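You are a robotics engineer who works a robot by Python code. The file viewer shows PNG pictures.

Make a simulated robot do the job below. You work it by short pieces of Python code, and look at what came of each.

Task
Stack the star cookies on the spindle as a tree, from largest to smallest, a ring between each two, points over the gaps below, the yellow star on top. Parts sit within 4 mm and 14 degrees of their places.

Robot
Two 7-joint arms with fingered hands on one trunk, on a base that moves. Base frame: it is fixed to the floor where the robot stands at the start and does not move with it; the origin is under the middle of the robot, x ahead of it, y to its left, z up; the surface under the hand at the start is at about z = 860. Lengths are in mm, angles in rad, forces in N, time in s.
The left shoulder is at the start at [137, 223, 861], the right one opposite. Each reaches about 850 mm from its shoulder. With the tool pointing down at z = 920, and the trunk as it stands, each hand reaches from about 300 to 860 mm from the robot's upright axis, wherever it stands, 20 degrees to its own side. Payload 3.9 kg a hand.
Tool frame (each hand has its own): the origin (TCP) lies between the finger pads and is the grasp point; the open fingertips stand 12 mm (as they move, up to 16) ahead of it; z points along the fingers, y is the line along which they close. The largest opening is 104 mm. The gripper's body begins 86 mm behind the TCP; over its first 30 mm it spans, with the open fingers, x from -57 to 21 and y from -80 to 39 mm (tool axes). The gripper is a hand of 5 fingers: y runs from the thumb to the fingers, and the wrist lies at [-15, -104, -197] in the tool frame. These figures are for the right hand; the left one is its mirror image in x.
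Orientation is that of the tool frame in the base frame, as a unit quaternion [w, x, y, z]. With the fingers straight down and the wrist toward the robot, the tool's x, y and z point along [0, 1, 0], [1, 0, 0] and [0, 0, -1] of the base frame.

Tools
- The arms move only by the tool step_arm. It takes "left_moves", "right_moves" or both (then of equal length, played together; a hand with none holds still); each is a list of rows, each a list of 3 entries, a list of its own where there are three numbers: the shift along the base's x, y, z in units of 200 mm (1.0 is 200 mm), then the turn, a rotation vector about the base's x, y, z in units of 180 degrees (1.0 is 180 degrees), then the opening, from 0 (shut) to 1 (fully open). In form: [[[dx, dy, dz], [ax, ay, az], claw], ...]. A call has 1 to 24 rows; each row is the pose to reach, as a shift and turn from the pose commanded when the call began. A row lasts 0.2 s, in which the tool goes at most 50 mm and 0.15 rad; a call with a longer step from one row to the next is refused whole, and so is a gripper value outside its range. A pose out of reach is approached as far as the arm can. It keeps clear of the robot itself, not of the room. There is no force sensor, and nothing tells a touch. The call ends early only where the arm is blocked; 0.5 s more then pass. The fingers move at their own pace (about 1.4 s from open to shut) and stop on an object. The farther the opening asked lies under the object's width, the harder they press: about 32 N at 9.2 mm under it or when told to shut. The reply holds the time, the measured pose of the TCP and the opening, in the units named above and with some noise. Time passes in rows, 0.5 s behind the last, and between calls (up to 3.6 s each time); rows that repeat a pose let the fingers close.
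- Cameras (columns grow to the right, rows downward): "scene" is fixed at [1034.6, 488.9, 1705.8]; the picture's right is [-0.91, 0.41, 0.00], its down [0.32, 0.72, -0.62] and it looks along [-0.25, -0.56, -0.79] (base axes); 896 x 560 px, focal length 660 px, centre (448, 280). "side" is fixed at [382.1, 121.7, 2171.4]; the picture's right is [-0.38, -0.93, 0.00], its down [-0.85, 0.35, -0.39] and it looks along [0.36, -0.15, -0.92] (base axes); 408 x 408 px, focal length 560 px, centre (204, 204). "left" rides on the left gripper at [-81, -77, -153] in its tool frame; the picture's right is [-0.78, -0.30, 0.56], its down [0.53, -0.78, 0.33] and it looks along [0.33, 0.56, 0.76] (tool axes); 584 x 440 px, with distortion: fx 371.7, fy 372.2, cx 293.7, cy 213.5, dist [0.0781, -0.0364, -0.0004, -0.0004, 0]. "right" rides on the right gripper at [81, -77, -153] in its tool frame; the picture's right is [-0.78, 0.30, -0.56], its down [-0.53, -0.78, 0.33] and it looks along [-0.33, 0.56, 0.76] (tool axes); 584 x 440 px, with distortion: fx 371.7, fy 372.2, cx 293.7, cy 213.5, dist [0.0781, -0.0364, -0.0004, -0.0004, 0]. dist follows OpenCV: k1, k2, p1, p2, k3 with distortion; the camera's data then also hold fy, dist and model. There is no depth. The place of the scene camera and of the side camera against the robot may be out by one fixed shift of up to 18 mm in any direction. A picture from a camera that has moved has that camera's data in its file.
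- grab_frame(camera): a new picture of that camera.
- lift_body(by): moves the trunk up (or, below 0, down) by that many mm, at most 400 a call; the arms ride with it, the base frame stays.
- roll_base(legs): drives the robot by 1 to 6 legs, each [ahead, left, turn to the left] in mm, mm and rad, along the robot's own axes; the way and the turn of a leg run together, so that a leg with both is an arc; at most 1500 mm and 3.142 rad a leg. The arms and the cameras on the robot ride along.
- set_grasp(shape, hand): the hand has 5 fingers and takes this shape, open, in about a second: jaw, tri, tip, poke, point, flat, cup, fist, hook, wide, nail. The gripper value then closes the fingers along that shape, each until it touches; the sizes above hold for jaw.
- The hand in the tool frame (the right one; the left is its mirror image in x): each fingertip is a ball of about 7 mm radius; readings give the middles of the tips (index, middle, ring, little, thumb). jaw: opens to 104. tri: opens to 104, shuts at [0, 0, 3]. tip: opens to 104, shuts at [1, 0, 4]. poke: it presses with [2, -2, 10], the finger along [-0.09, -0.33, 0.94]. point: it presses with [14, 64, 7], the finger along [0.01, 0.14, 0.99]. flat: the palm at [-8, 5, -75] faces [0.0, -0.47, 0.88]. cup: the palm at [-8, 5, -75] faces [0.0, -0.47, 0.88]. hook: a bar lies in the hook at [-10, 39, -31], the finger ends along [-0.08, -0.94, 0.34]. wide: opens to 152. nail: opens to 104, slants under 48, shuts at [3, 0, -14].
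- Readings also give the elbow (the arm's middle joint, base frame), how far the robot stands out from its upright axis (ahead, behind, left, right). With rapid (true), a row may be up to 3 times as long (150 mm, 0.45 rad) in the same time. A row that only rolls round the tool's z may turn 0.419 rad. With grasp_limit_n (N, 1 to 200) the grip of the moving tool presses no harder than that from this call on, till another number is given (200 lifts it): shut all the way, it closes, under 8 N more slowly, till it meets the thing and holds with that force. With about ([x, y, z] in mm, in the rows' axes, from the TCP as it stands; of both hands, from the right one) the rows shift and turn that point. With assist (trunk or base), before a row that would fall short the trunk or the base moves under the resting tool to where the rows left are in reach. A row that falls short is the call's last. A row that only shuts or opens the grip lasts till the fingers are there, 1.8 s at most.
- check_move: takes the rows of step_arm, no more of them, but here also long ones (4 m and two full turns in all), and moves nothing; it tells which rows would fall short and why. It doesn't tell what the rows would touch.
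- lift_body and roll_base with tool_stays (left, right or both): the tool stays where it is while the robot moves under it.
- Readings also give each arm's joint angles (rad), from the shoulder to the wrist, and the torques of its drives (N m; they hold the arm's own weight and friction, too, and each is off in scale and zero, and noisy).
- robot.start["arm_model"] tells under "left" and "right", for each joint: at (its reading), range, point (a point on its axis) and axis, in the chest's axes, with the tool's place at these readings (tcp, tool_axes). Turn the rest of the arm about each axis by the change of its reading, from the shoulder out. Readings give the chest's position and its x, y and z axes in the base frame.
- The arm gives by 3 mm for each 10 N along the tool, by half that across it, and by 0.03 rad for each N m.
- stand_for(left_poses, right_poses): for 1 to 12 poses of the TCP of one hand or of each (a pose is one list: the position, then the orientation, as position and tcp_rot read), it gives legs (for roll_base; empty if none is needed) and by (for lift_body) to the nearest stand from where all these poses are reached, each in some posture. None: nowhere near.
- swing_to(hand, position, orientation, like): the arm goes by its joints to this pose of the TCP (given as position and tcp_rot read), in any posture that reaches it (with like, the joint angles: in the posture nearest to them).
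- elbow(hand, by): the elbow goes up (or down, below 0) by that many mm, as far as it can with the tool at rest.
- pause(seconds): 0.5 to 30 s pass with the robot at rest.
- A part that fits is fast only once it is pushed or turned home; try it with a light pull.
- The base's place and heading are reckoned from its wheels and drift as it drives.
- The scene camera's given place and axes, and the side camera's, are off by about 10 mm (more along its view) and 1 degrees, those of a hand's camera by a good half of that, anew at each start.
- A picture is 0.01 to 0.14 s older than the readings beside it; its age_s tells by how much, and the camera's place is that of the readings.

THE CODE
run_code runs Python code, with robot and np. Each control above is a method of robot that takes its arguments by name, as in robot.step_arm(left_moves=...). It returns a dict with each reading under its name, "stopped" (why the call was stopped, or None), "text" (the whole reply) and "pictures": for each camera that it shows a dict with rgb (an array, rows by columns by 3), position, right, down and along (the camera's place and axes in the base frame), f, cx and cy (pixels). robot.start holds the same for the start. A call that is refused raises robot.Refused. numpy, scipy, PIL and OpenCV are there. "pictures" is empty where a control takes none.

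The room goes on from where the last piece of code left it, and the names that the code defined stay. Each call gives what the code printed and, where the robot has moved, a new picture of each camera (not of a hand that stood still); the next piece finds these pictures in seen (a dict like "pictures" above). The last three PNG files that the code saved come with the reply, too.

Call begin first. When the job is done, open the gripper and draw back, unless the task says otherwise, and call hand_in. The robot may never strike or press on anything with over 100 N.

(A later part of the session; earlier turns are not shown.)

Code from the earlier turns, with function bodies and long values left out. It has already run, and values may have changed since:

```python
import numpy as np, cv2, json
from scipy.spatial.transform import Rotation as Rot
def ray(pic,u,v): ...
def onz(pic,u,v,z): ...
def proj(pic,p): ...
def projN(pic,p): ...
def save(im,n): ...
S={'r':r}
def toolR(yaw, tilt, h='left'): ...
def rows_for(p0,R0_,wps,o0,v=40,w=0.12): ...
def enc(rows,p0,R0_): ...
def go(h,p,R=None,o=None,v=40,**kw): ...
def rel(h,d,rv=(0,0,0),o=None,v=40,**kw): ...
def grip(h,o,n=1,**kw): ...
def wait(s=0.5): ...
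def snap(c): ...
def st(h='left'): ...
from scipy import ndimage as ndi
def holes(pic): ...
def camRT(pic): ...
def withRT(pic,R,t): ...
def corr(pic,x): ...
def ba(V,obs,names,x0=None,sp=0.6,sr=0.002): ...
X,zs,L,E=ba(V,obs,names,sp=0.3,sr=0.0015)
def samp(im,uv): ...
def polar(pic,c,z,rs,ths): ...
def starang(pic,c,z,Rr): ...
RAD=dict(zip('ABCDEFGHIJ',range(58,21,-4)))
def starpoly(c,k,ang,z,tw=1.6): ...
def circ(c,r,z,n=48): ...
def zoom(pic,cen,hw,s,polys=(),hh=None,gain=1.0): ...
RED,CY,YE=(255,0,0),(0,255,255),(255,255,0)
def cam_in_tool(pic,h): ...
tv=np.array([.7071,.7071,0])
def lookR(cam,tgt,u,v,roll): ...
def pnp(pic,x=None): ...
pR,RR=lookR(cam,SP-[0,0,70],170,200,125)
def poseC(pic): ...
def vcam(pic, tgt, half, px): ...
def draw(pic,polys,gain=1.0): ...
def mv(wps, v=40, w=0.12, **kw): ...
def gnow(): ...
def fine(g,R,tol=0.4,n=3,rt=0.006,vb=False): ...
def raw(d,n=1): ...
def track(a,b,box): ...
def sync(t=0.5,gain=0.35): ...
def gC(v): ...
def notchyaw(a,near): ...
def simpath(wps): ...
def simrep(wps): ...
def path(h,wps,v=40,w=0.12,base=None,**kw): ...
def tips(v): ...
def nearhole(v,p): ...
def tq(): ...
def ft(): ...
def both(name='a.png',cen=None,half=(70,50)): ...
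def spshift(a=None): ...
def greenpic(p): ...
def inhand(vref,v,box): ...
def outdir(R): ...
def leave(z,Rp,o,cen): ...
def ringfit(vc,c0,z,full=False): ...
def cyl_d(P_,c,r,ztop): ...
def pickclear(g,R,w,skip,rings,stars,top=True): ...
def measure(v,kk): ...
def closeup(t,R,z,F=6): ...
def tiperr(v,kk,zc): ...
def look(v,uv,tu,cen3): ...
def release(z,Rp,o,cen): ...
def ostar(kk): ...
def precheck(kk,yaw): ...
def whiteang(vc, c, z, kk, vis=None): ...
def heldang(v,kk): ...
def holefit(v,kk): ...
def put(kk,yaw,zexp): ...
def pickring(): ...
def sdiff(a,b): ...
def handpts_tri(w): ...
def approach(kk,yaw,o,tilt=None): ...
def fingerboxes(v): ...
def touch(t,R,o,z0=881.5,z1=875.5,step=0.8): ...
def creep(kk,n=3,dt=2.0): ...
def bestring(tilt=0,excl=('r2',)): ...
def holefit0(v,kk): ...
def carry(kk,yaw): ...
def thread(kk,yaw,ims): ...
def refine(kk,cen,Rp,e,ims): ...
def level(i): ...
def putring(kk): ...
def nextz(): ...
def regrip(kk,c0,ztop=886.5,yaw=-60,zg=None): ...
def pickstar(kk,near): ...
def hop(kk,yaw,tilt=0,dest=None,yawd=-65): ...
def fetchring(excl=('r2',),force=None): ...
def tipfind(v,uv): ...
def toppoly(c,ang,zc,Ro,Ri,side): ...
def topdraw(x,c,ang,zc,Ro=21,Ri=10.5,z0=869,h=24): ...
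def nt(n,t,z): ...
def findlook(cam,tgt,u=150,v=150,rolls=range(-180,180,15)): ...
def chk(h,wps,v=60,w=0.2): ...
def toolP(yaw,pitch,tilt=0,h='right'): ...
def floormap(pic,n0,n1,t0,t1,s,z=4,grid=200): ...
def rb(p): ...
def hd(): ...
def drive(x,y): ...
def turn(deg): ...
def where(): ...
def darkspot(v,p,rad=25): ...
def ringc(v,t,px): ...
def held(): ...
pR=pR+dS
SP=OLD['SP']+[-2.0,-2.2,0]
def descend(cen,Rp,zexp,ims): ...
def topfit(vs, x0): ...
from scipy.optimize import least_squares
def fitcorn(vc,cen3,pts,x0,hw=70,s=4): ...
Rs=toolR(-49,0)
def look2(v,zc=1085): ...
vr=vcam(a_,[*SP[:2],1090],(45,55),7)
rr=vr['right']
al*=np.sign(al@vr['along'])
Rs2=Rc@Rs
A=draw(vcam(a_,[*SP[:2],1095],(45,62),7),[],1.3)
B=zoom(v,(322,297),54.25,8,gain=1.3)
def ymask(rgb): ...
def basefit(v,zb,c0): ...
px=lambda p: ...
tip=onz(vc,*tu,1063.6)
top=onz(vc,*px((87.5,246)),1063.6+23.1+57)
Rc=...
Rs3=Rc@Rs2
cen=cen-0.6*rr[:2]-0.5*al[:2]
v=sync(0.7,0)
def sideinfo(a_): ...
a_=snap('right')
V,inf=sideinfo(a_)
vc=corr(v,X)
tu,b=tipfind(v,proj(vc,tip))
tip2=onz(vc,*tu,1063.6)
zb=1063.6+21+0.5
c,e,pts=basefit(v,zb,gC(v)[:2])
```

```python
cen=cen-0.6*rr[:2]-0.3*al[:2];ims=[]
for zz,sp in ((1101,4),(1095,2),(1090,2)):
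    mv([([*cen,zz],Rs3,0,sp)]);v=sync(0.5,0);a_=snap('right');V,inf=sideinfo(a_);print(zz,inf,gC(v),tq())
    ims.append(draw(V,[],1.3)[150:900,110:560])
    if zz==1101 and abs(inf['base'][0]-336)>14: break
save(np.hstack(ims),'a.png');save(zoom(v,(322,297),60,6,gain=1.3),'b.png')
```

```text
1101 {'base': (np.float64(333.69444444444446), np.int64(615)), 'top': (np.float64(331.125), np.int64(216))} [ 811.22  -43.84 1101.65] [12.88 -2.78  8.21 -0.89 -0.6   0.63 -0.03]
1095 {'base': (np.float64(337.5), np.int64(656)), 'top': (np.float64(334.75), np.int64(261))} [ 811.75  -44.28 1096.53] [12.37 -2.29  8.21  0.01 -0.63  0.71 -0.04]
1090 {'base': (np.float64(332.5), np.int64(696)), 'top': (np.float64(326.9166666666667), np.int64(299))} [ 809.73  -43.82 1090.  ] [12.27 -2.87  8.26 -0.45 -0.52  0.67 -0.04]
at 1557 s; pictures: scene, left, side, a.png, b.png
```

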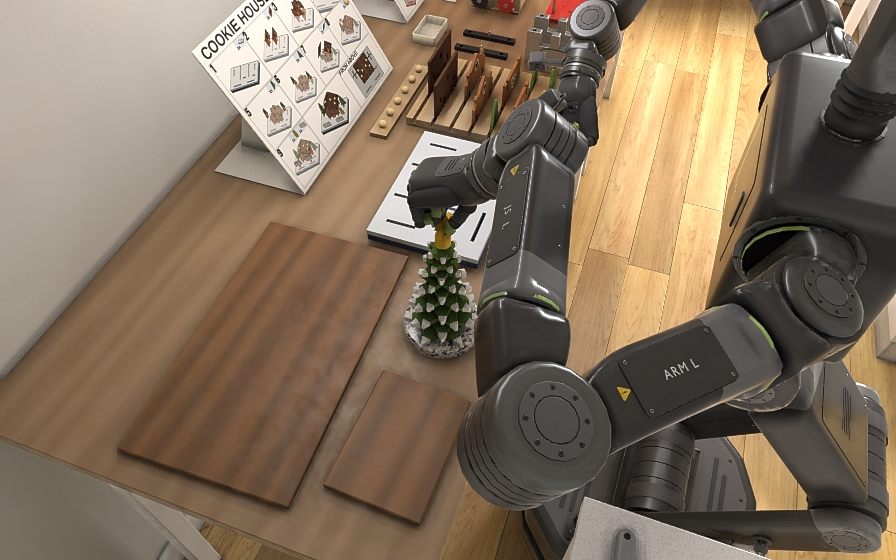

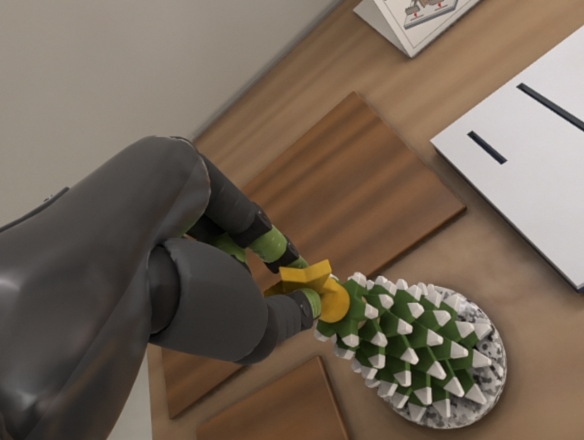

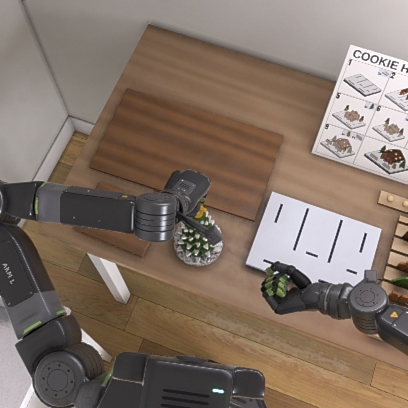

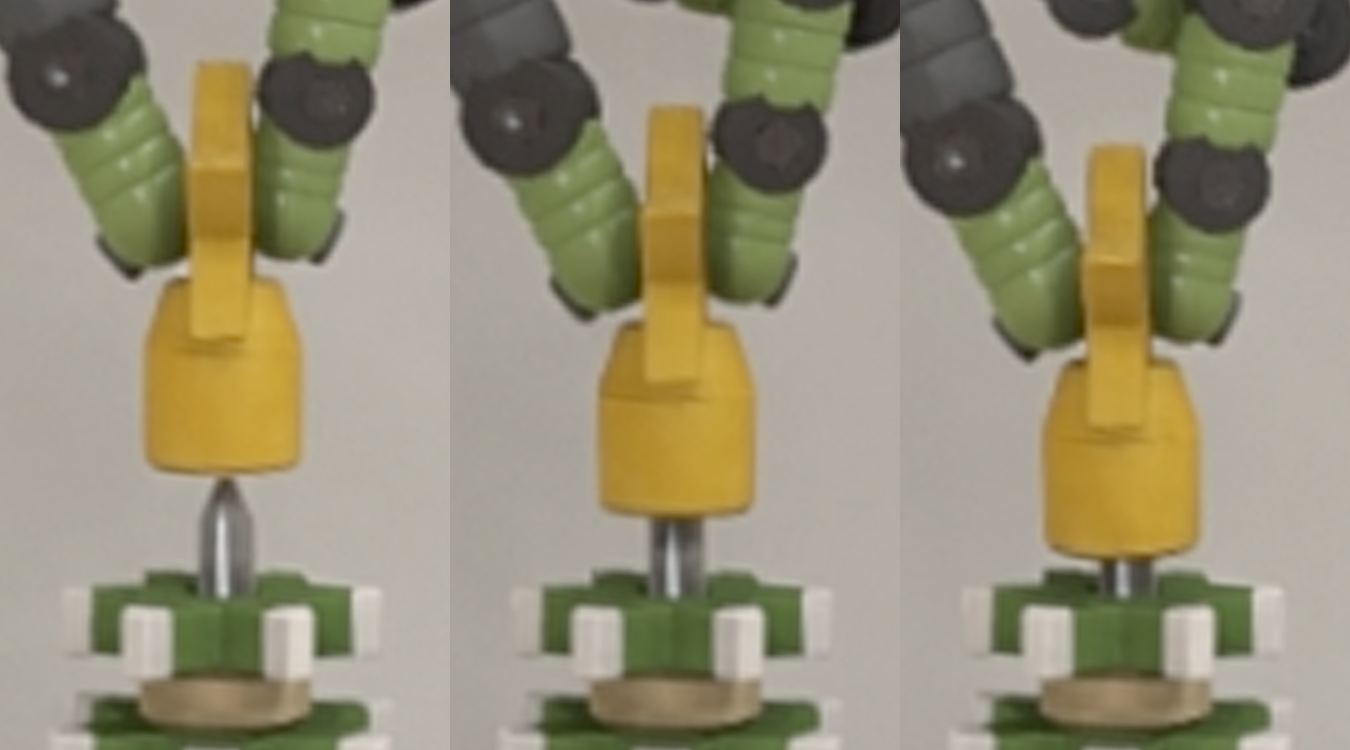

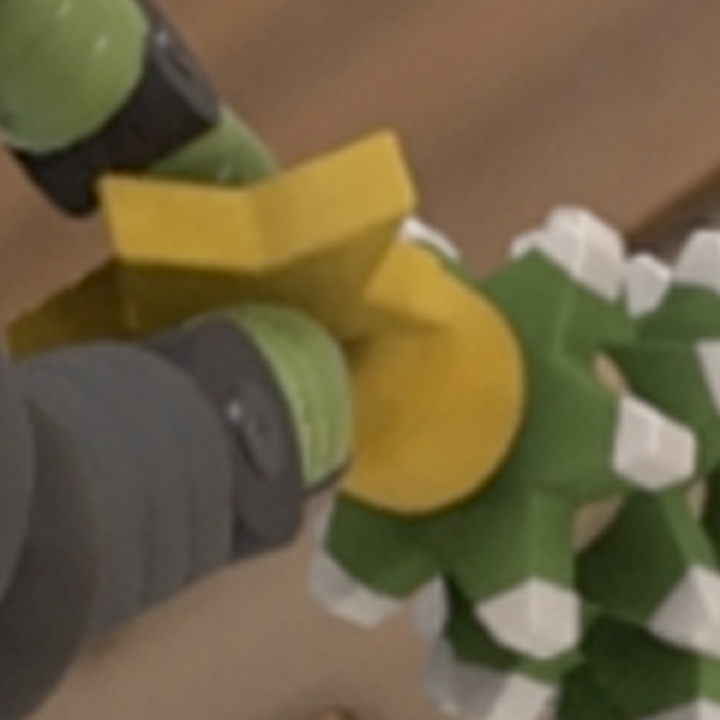

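```python
cen=cen+0.5*rr[:2]+0.3*al[:2];ims=[];last=None
for zz in (1086,1084,1083,1082):
    mv([([*cen,zz],Rs3,0,1.5)]);v=sync(0.5,0);a_=snap('right');V,inf=sideinfo(a_);print(zz,inf,gC(v),tq())
    ims.append(draw(V,[],1.3)[250:900,160:510])
    if inf['base'][1]>=744 or (last is not None and inf['base'][1]-last<2): break
    last=inf['base'][1]
save(np.hstack(ims),'a.png')
```

```text
1086 {'base': (np.float64(334.1111111111111), np.int64(725)), 'top': (np.float64(330.375), np.int64(334))} [ 810.87  -43.48 1084.73] [12.32 -2.12  7.92 -0.09 -0.57  0.69 -0.08]
1084 {'base': (np.float64(335.44444444444446), np.int64(730)), 'top': (np.float64(331.9583333333333), np.int64(339))} [ 811.84  -43.26 1084.35] [12.59 -2.8   8.17 -0.58 -0.58  0.72 -0.01]
1083 {'base': (np.float64(341.8888888888889), np.int64(731)), 'top': (np.float64(337.0416666666667), np.int64(346))} [ 812.74  -43.17 1084.43] [12.3  -2.09  7.9  -0.28 -0.56  0.62 -0.02]
at 1560 s; pictures: scene, left, side, a.png
```

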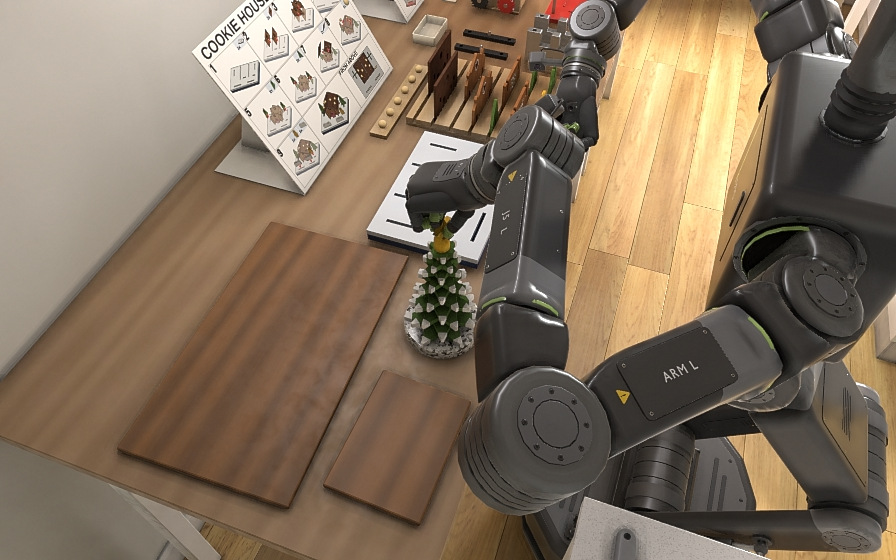

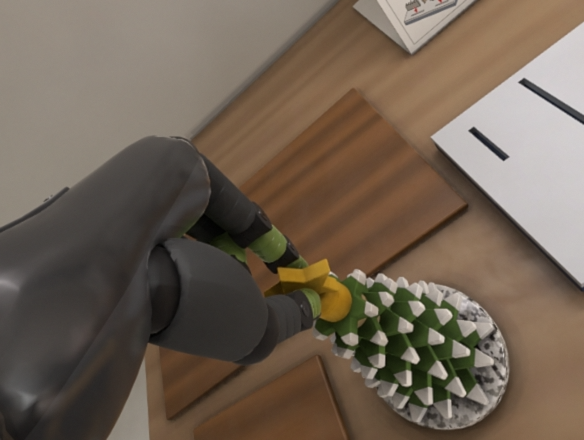

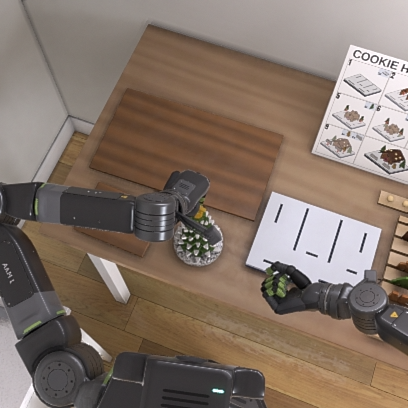

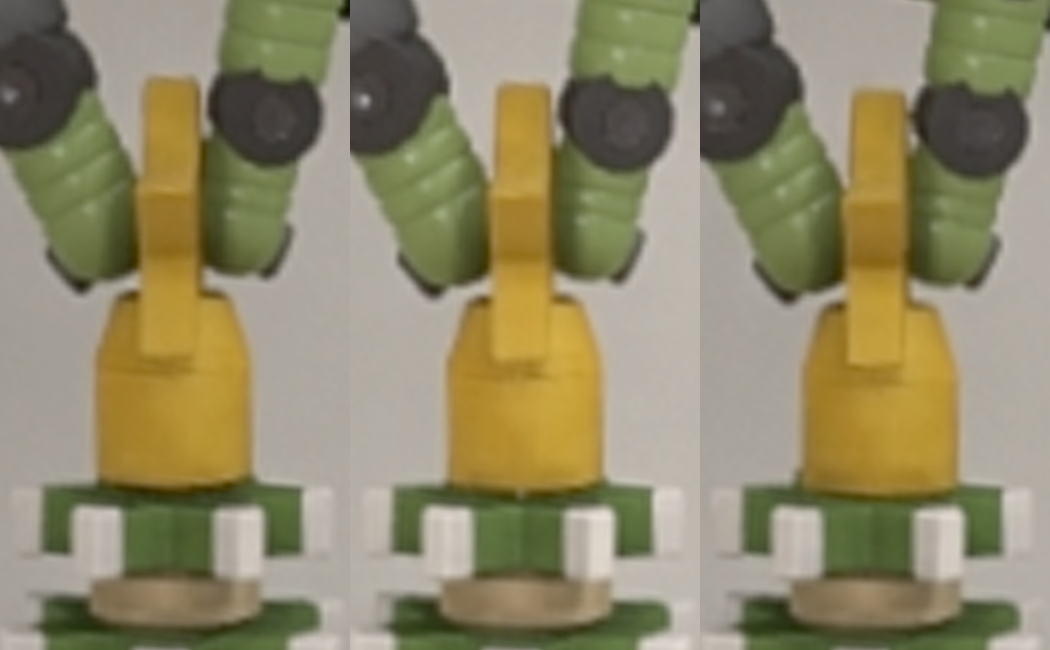

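```python
ims=[];last=inf['top'][1];t0=tq()
for zz in (1082,1081,1080):
    mv([([*cen,zz],Rs3,0,1.5)]);v=sync(0.5,0);a_=snap('right');V,inf=sideinfo(a_);print(zz,inf,gC(v),t0-tq())
    ims.append(draw(V,[],1.3)[250:900,160:510])
    if inf['top'][1]-last<3 or (t0-tq())[5]>0.17: break
    last=inf['top'][1]
save(np.hstack(ims),'a.png')
```

```text
1082 {'base': (np.float64(340.52777777777777), np.int64(731)), 'top': (np.float64(335.8333333333333), np.int64(347))} [ 812.46  -43.12 1084.05] [ 0.87  0.61  0.36 -0.33 -0.16  0.04  0.04]
at 1561 s; pictures: scene, side, a.png
```

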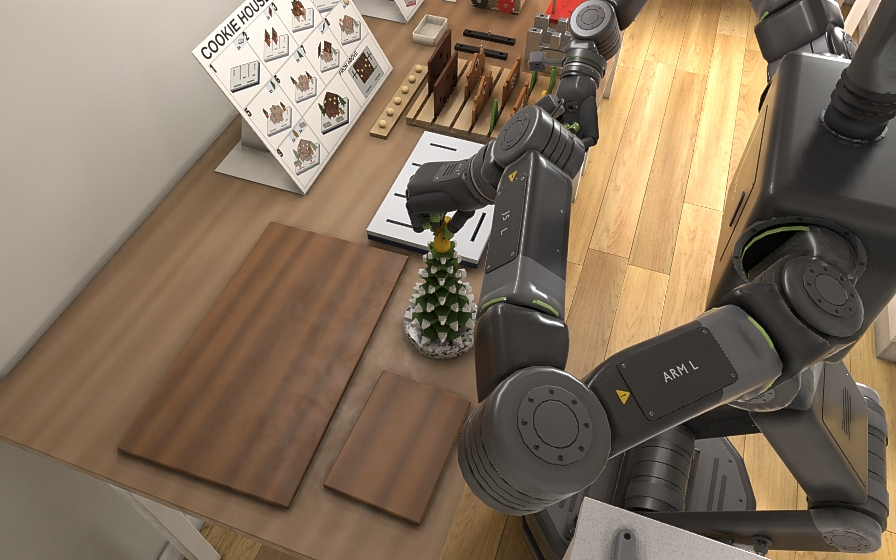

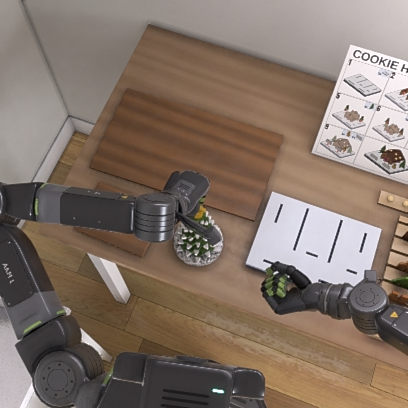

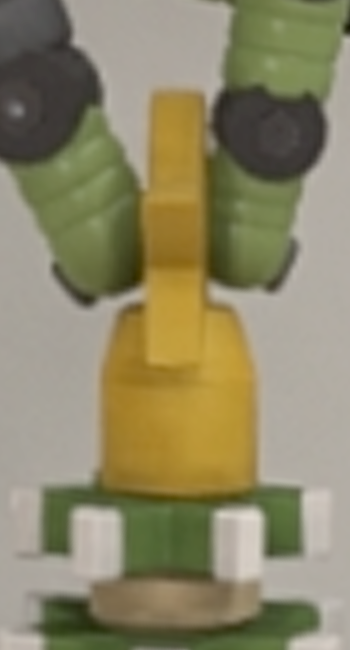

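```python
mv([([*cen,1082.6],Rs3,0,1)])
grip('left',0.14);wait(0.5);a1=snap('right');grip('left',0.32);wait(0.5);a2=snap('right')
mv([([*cen,1100],Rs3,0.32,5),([*cen,1140],Rs3,0.32,12)]);v=sync(0.5);a3=snap('right')
out=[]
for a_ in (a1,a2,a3):
    V,inf=sideinfo(a_);print(inf);out.append(draw(V,[],1.3)[250:900,110:560])
save(np.hstack(out),'a.png')
```

```text
{'base': (np.float64(337.22222222222223), np.int64(727)), 'top': (np.float64(333.0833333333333), np.int64(347))}
{'base': (np.float64(336.72222222222223), np.int64(735)), 'top': (np.float64(332.7083333333333), np.int64(344))}
{'base': (np.float64(337.05555555555554), np.int64(729)), 'top': (np.float64(332.1666666666667), np.int64(345))}
at 1567 s; pictures: scene, left, side, a.png
```

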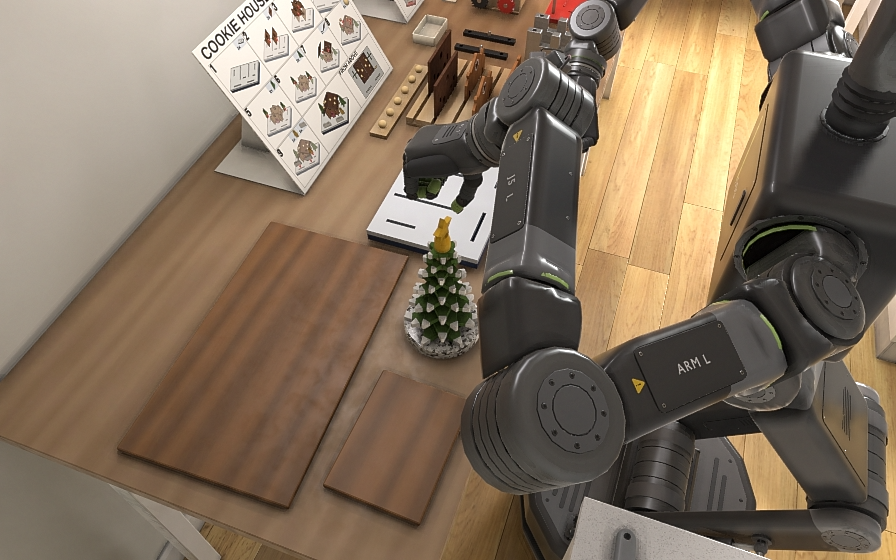

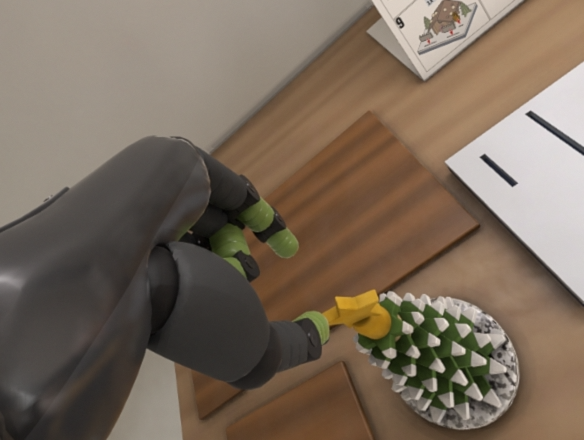

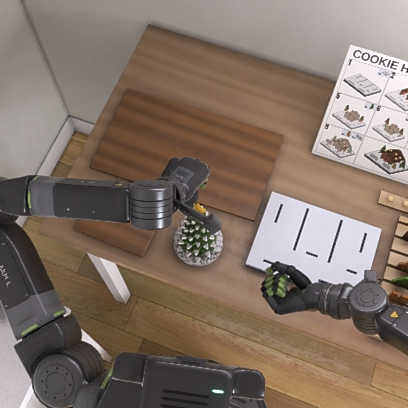

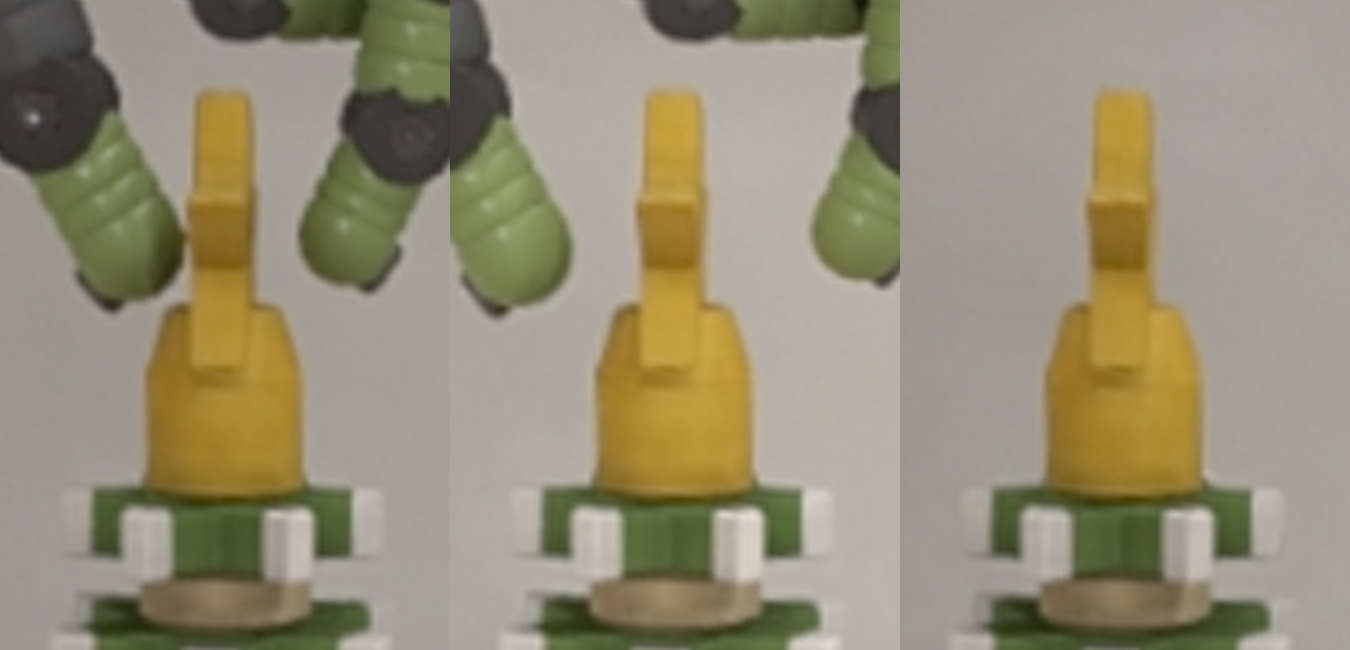

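```python
Rv=toolR(-62,10)
mv([([*cen,1165],Rs3,0.4,15),([*(SP[:2]+[110,45]),1165],Rv,0.4,20),([*(SP[:2]+[170,70]),1060],Rv,0.4,20)],w=0.08);v=sync(0.7);where()
a_=snap('right')
VR=vcam(a_,[*SP[:2],985],(75,135),4);VL=vcam(corr(v,X),[*SP[:2],985],(75,135),4)
save(np.hstack([draw(VR,[],1.4),draw(VL,[],1.4)]),'a.png');vF=v;aF=a_
```

```text
right_position 534 377 1095.9;  right_elbow 376 -61 1329.0;  left_position 677 714 1064.6;  left_elbow 320 923 1193.6;  chest position 157 394 1186.7;[-298.0, 93.0] [541.0, 367.0, 598.0, 524.0] [ 1.67  1.28 -1.43  1.76  1.63 -1.1   0.28]
at 1572 s; pictures: scene, left, side, a.png
```

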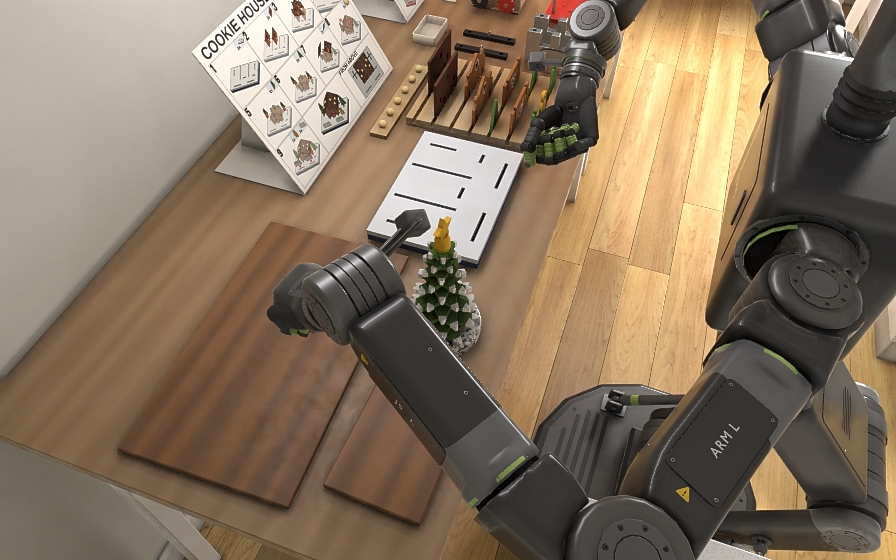

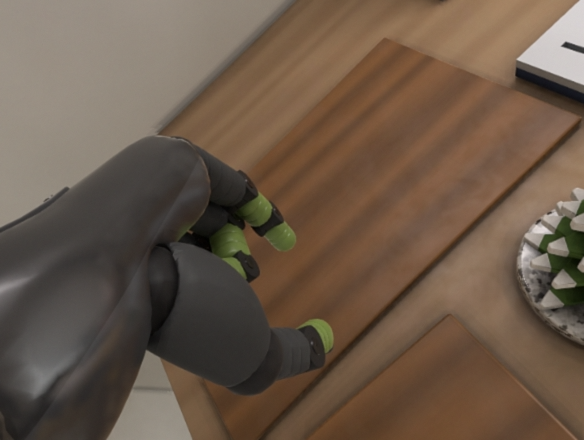

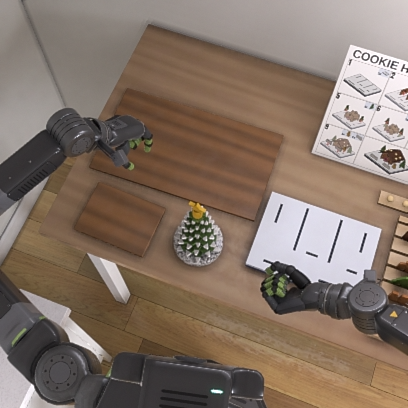

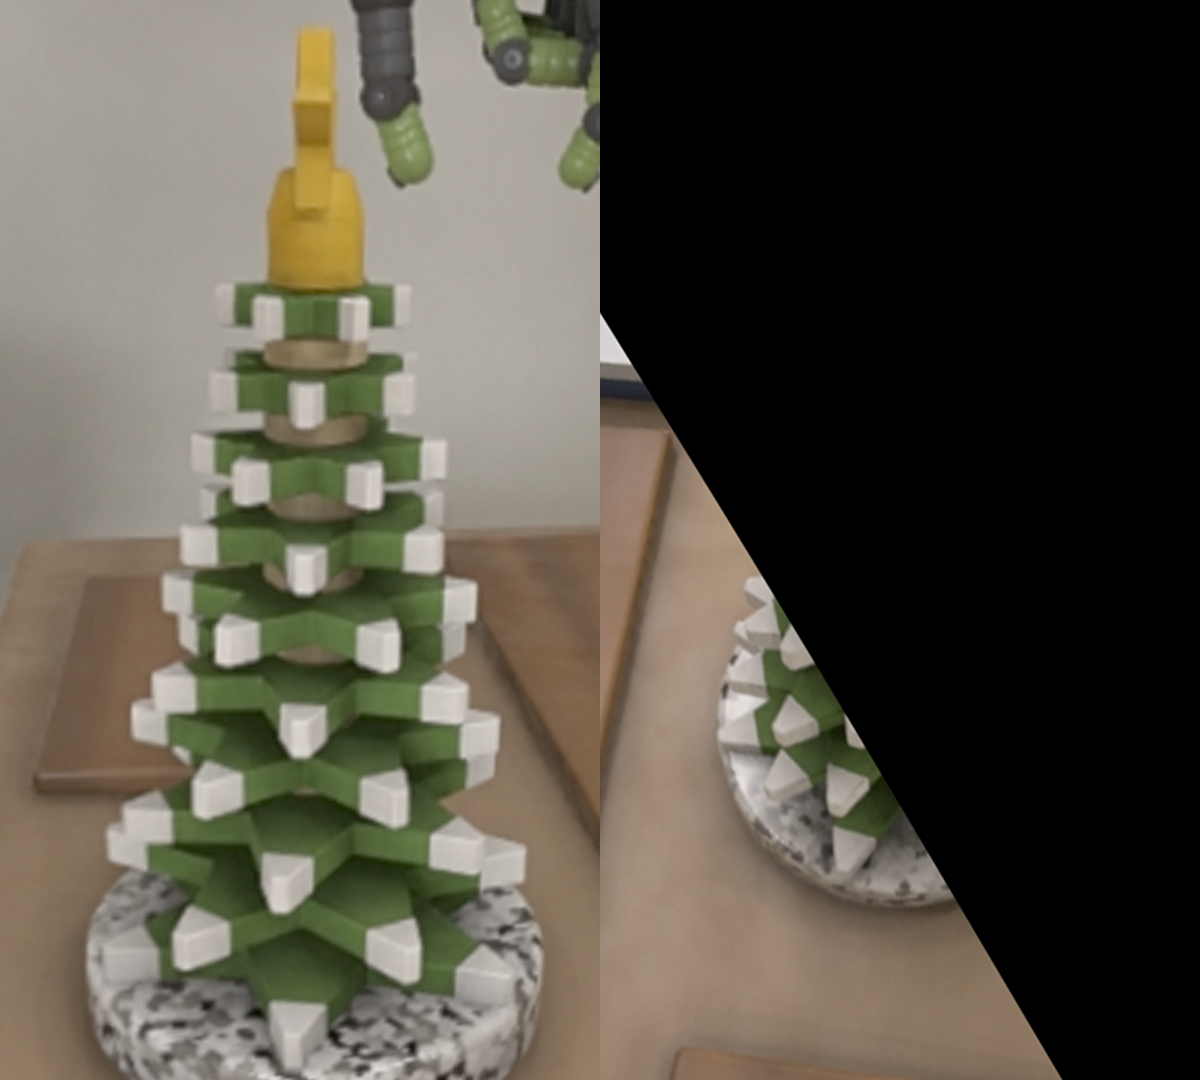

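```python
tipsA={'A':[(293,1055)],'B':[(186,950),(407,966)],'C':[(283,897)],'D':[(206,802),(395,808)],'E':[(302,740)],'F':[(228,647),(386,652)],'G':[(304,573)],'H':[(246,485),(369,488)],'I':[(306,406)],'J':[(265,319),(358,321)]}
o,dd_=ray(VR,316,250);s=((SP[:2]-o[:2])@dd_[:2])/(dd_[:2]@dd_[:2]);ax=(o+s*dd_)[:2]
for kk,ps in tipsA.items():
    out=[]
    for p in ps:
        o,dd_=ray(VR,*p);A_=dd_[:2]@dd_[:2];B_=2*(o[:2]-ax)@dd_[:2];C_=(o[:2]-ax)@(o[:2]-ax)-RAD[kk]**2;s=(-B_-np.sqrt(B_**2-4*A_*C_))/(2*A_);P=o+s*dd_
        out.append((np.degrees(np.arctan2(*(P[:2]-ax)[::-1]))%60,P[2]))
    print(kk,np.mean(out,0).round(1))
g=gnow();mv([([g[0]+30,g[1]+60,1120],Rv,1.0,20)])
path('right',[(pR+[0,0,120]-60*tv,RR,1.0),(pR+[0,0,190]-160*tv,RR,1.0)],v=20,w=0.1)
wait(5);where()
s1=snap('scene');s0=robot.start['pictures']['scene'];d1=snap('side');d0=robot.start['pictures']['side']
save(np.vstack([s0['rgb'],s1['rgb']]),'a.png');save(zoom(s1,(442,290),55,5,hh=85,gain=1.2),'b.png')
```

```text
A [ 35.9 875.6]
B [  5.4 895. ]
C [ 32.4 913.6]
D [  5.9 932.7]
E [ 36.8 950.7]
F [  7.5 969.6]
G [ 36.5 988.8]
H [   6.7 1007.1]
I [  35.9 1025.8]
J [   7.7 1044. ]
  right_position 531 213 1283.4;  right_elbow 219 -107 1361.2;  left_position 652 778 1124.7;  left_elbow 296 928 1201.7;  chest position 156 393 1184.9;[-298.0, 93.0] [533.0, 368.0, 601.0, 576.0] [ 1.75  1.35 -1.33  1.65  1.75 -1.3   0.11]
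at 1583 s; pictures: scene, right, left, side, a.png, b.png
```

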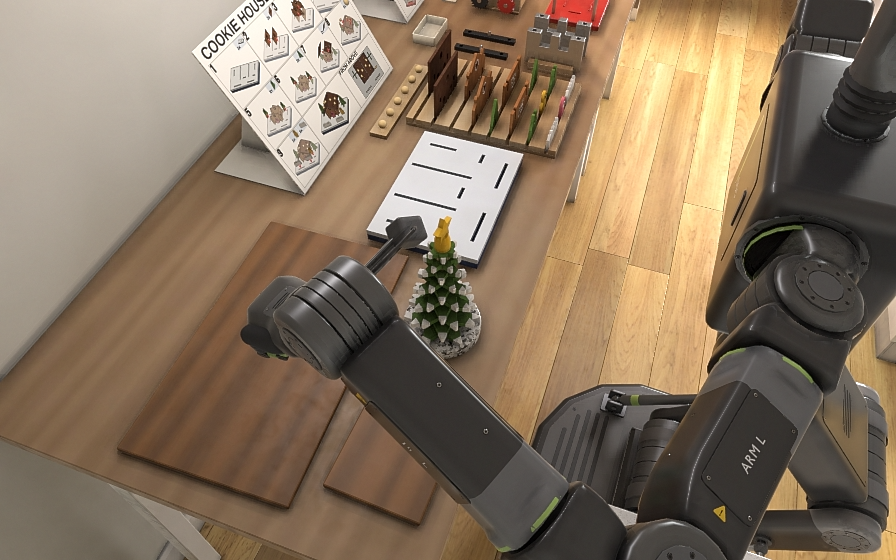

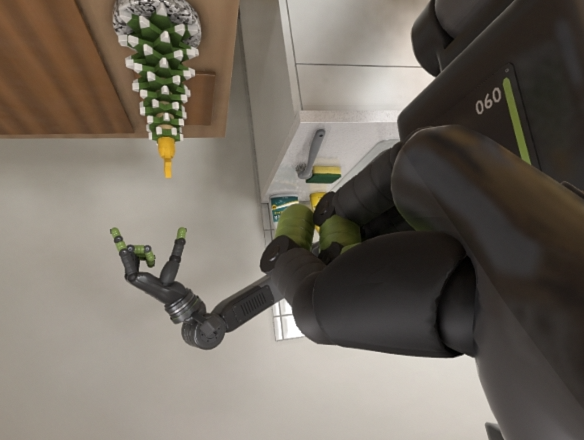

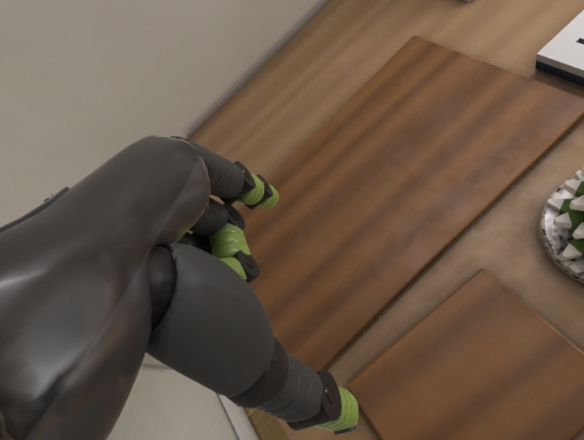

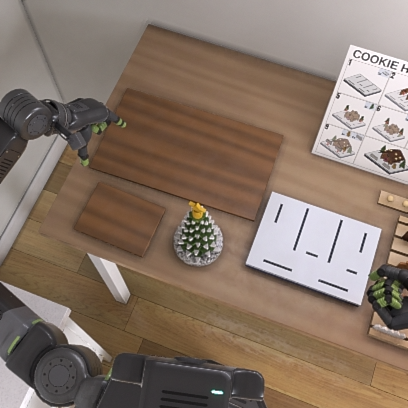

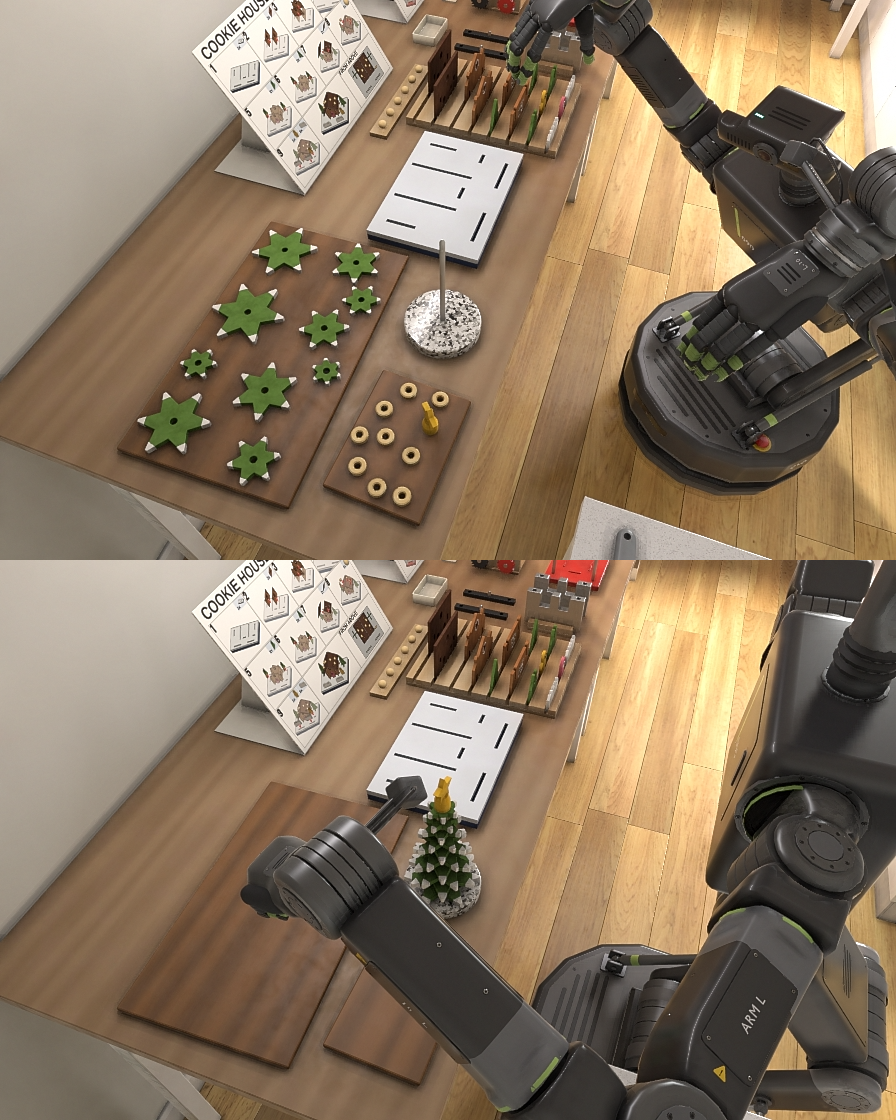

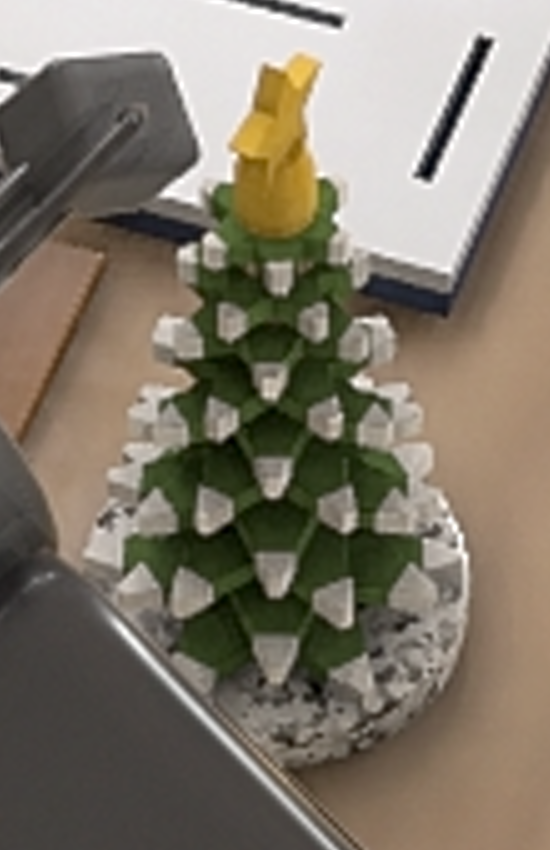

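```python
r=robot.set_grasp(shape='jaw',hand='right');S['r']=r;print(r['stopped'],r['right_width'],r['left_width'])
g=gnow();mv([([g[0]+30,g[1]+30,1150],Rv,1.0,20)]);wait(3);where()
```

```text
None 93.6 97.2
  right_position 531 213 1283.5;  right_elbow 219 -107 1361.2;  left_position 655 821 1155.0;  left_elbow 303 926 1208.9;  chest position 156 394 1184.9;[-298.0, 93.0] [534.0, 368.0, 597.0, 575.0] [ 1.79  1.33 -1.28  1.48  1.78 -1.42 -0.02]
at 1591 s; pictures: scene, right, left, side
```

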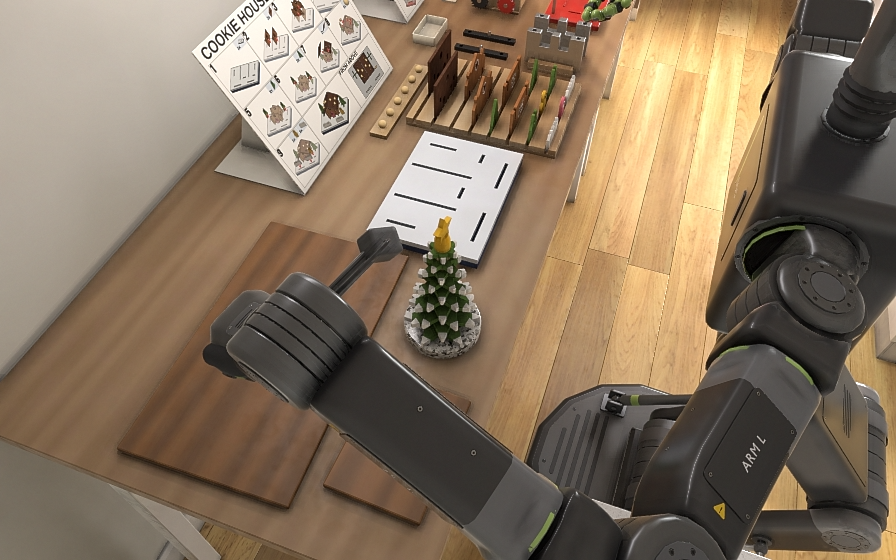

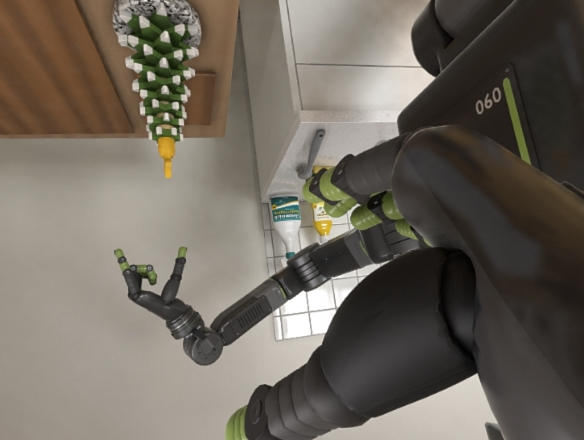

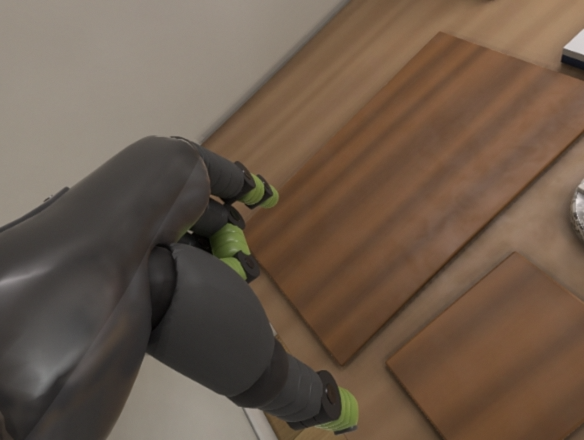

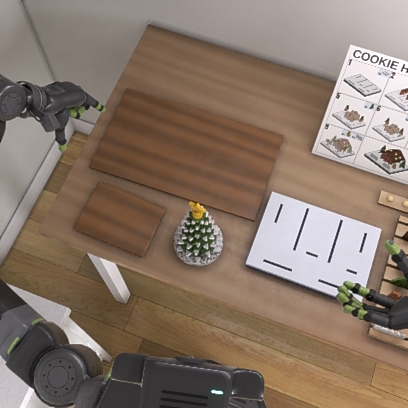

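Request:
hand_in()

```text
Handed in.
```

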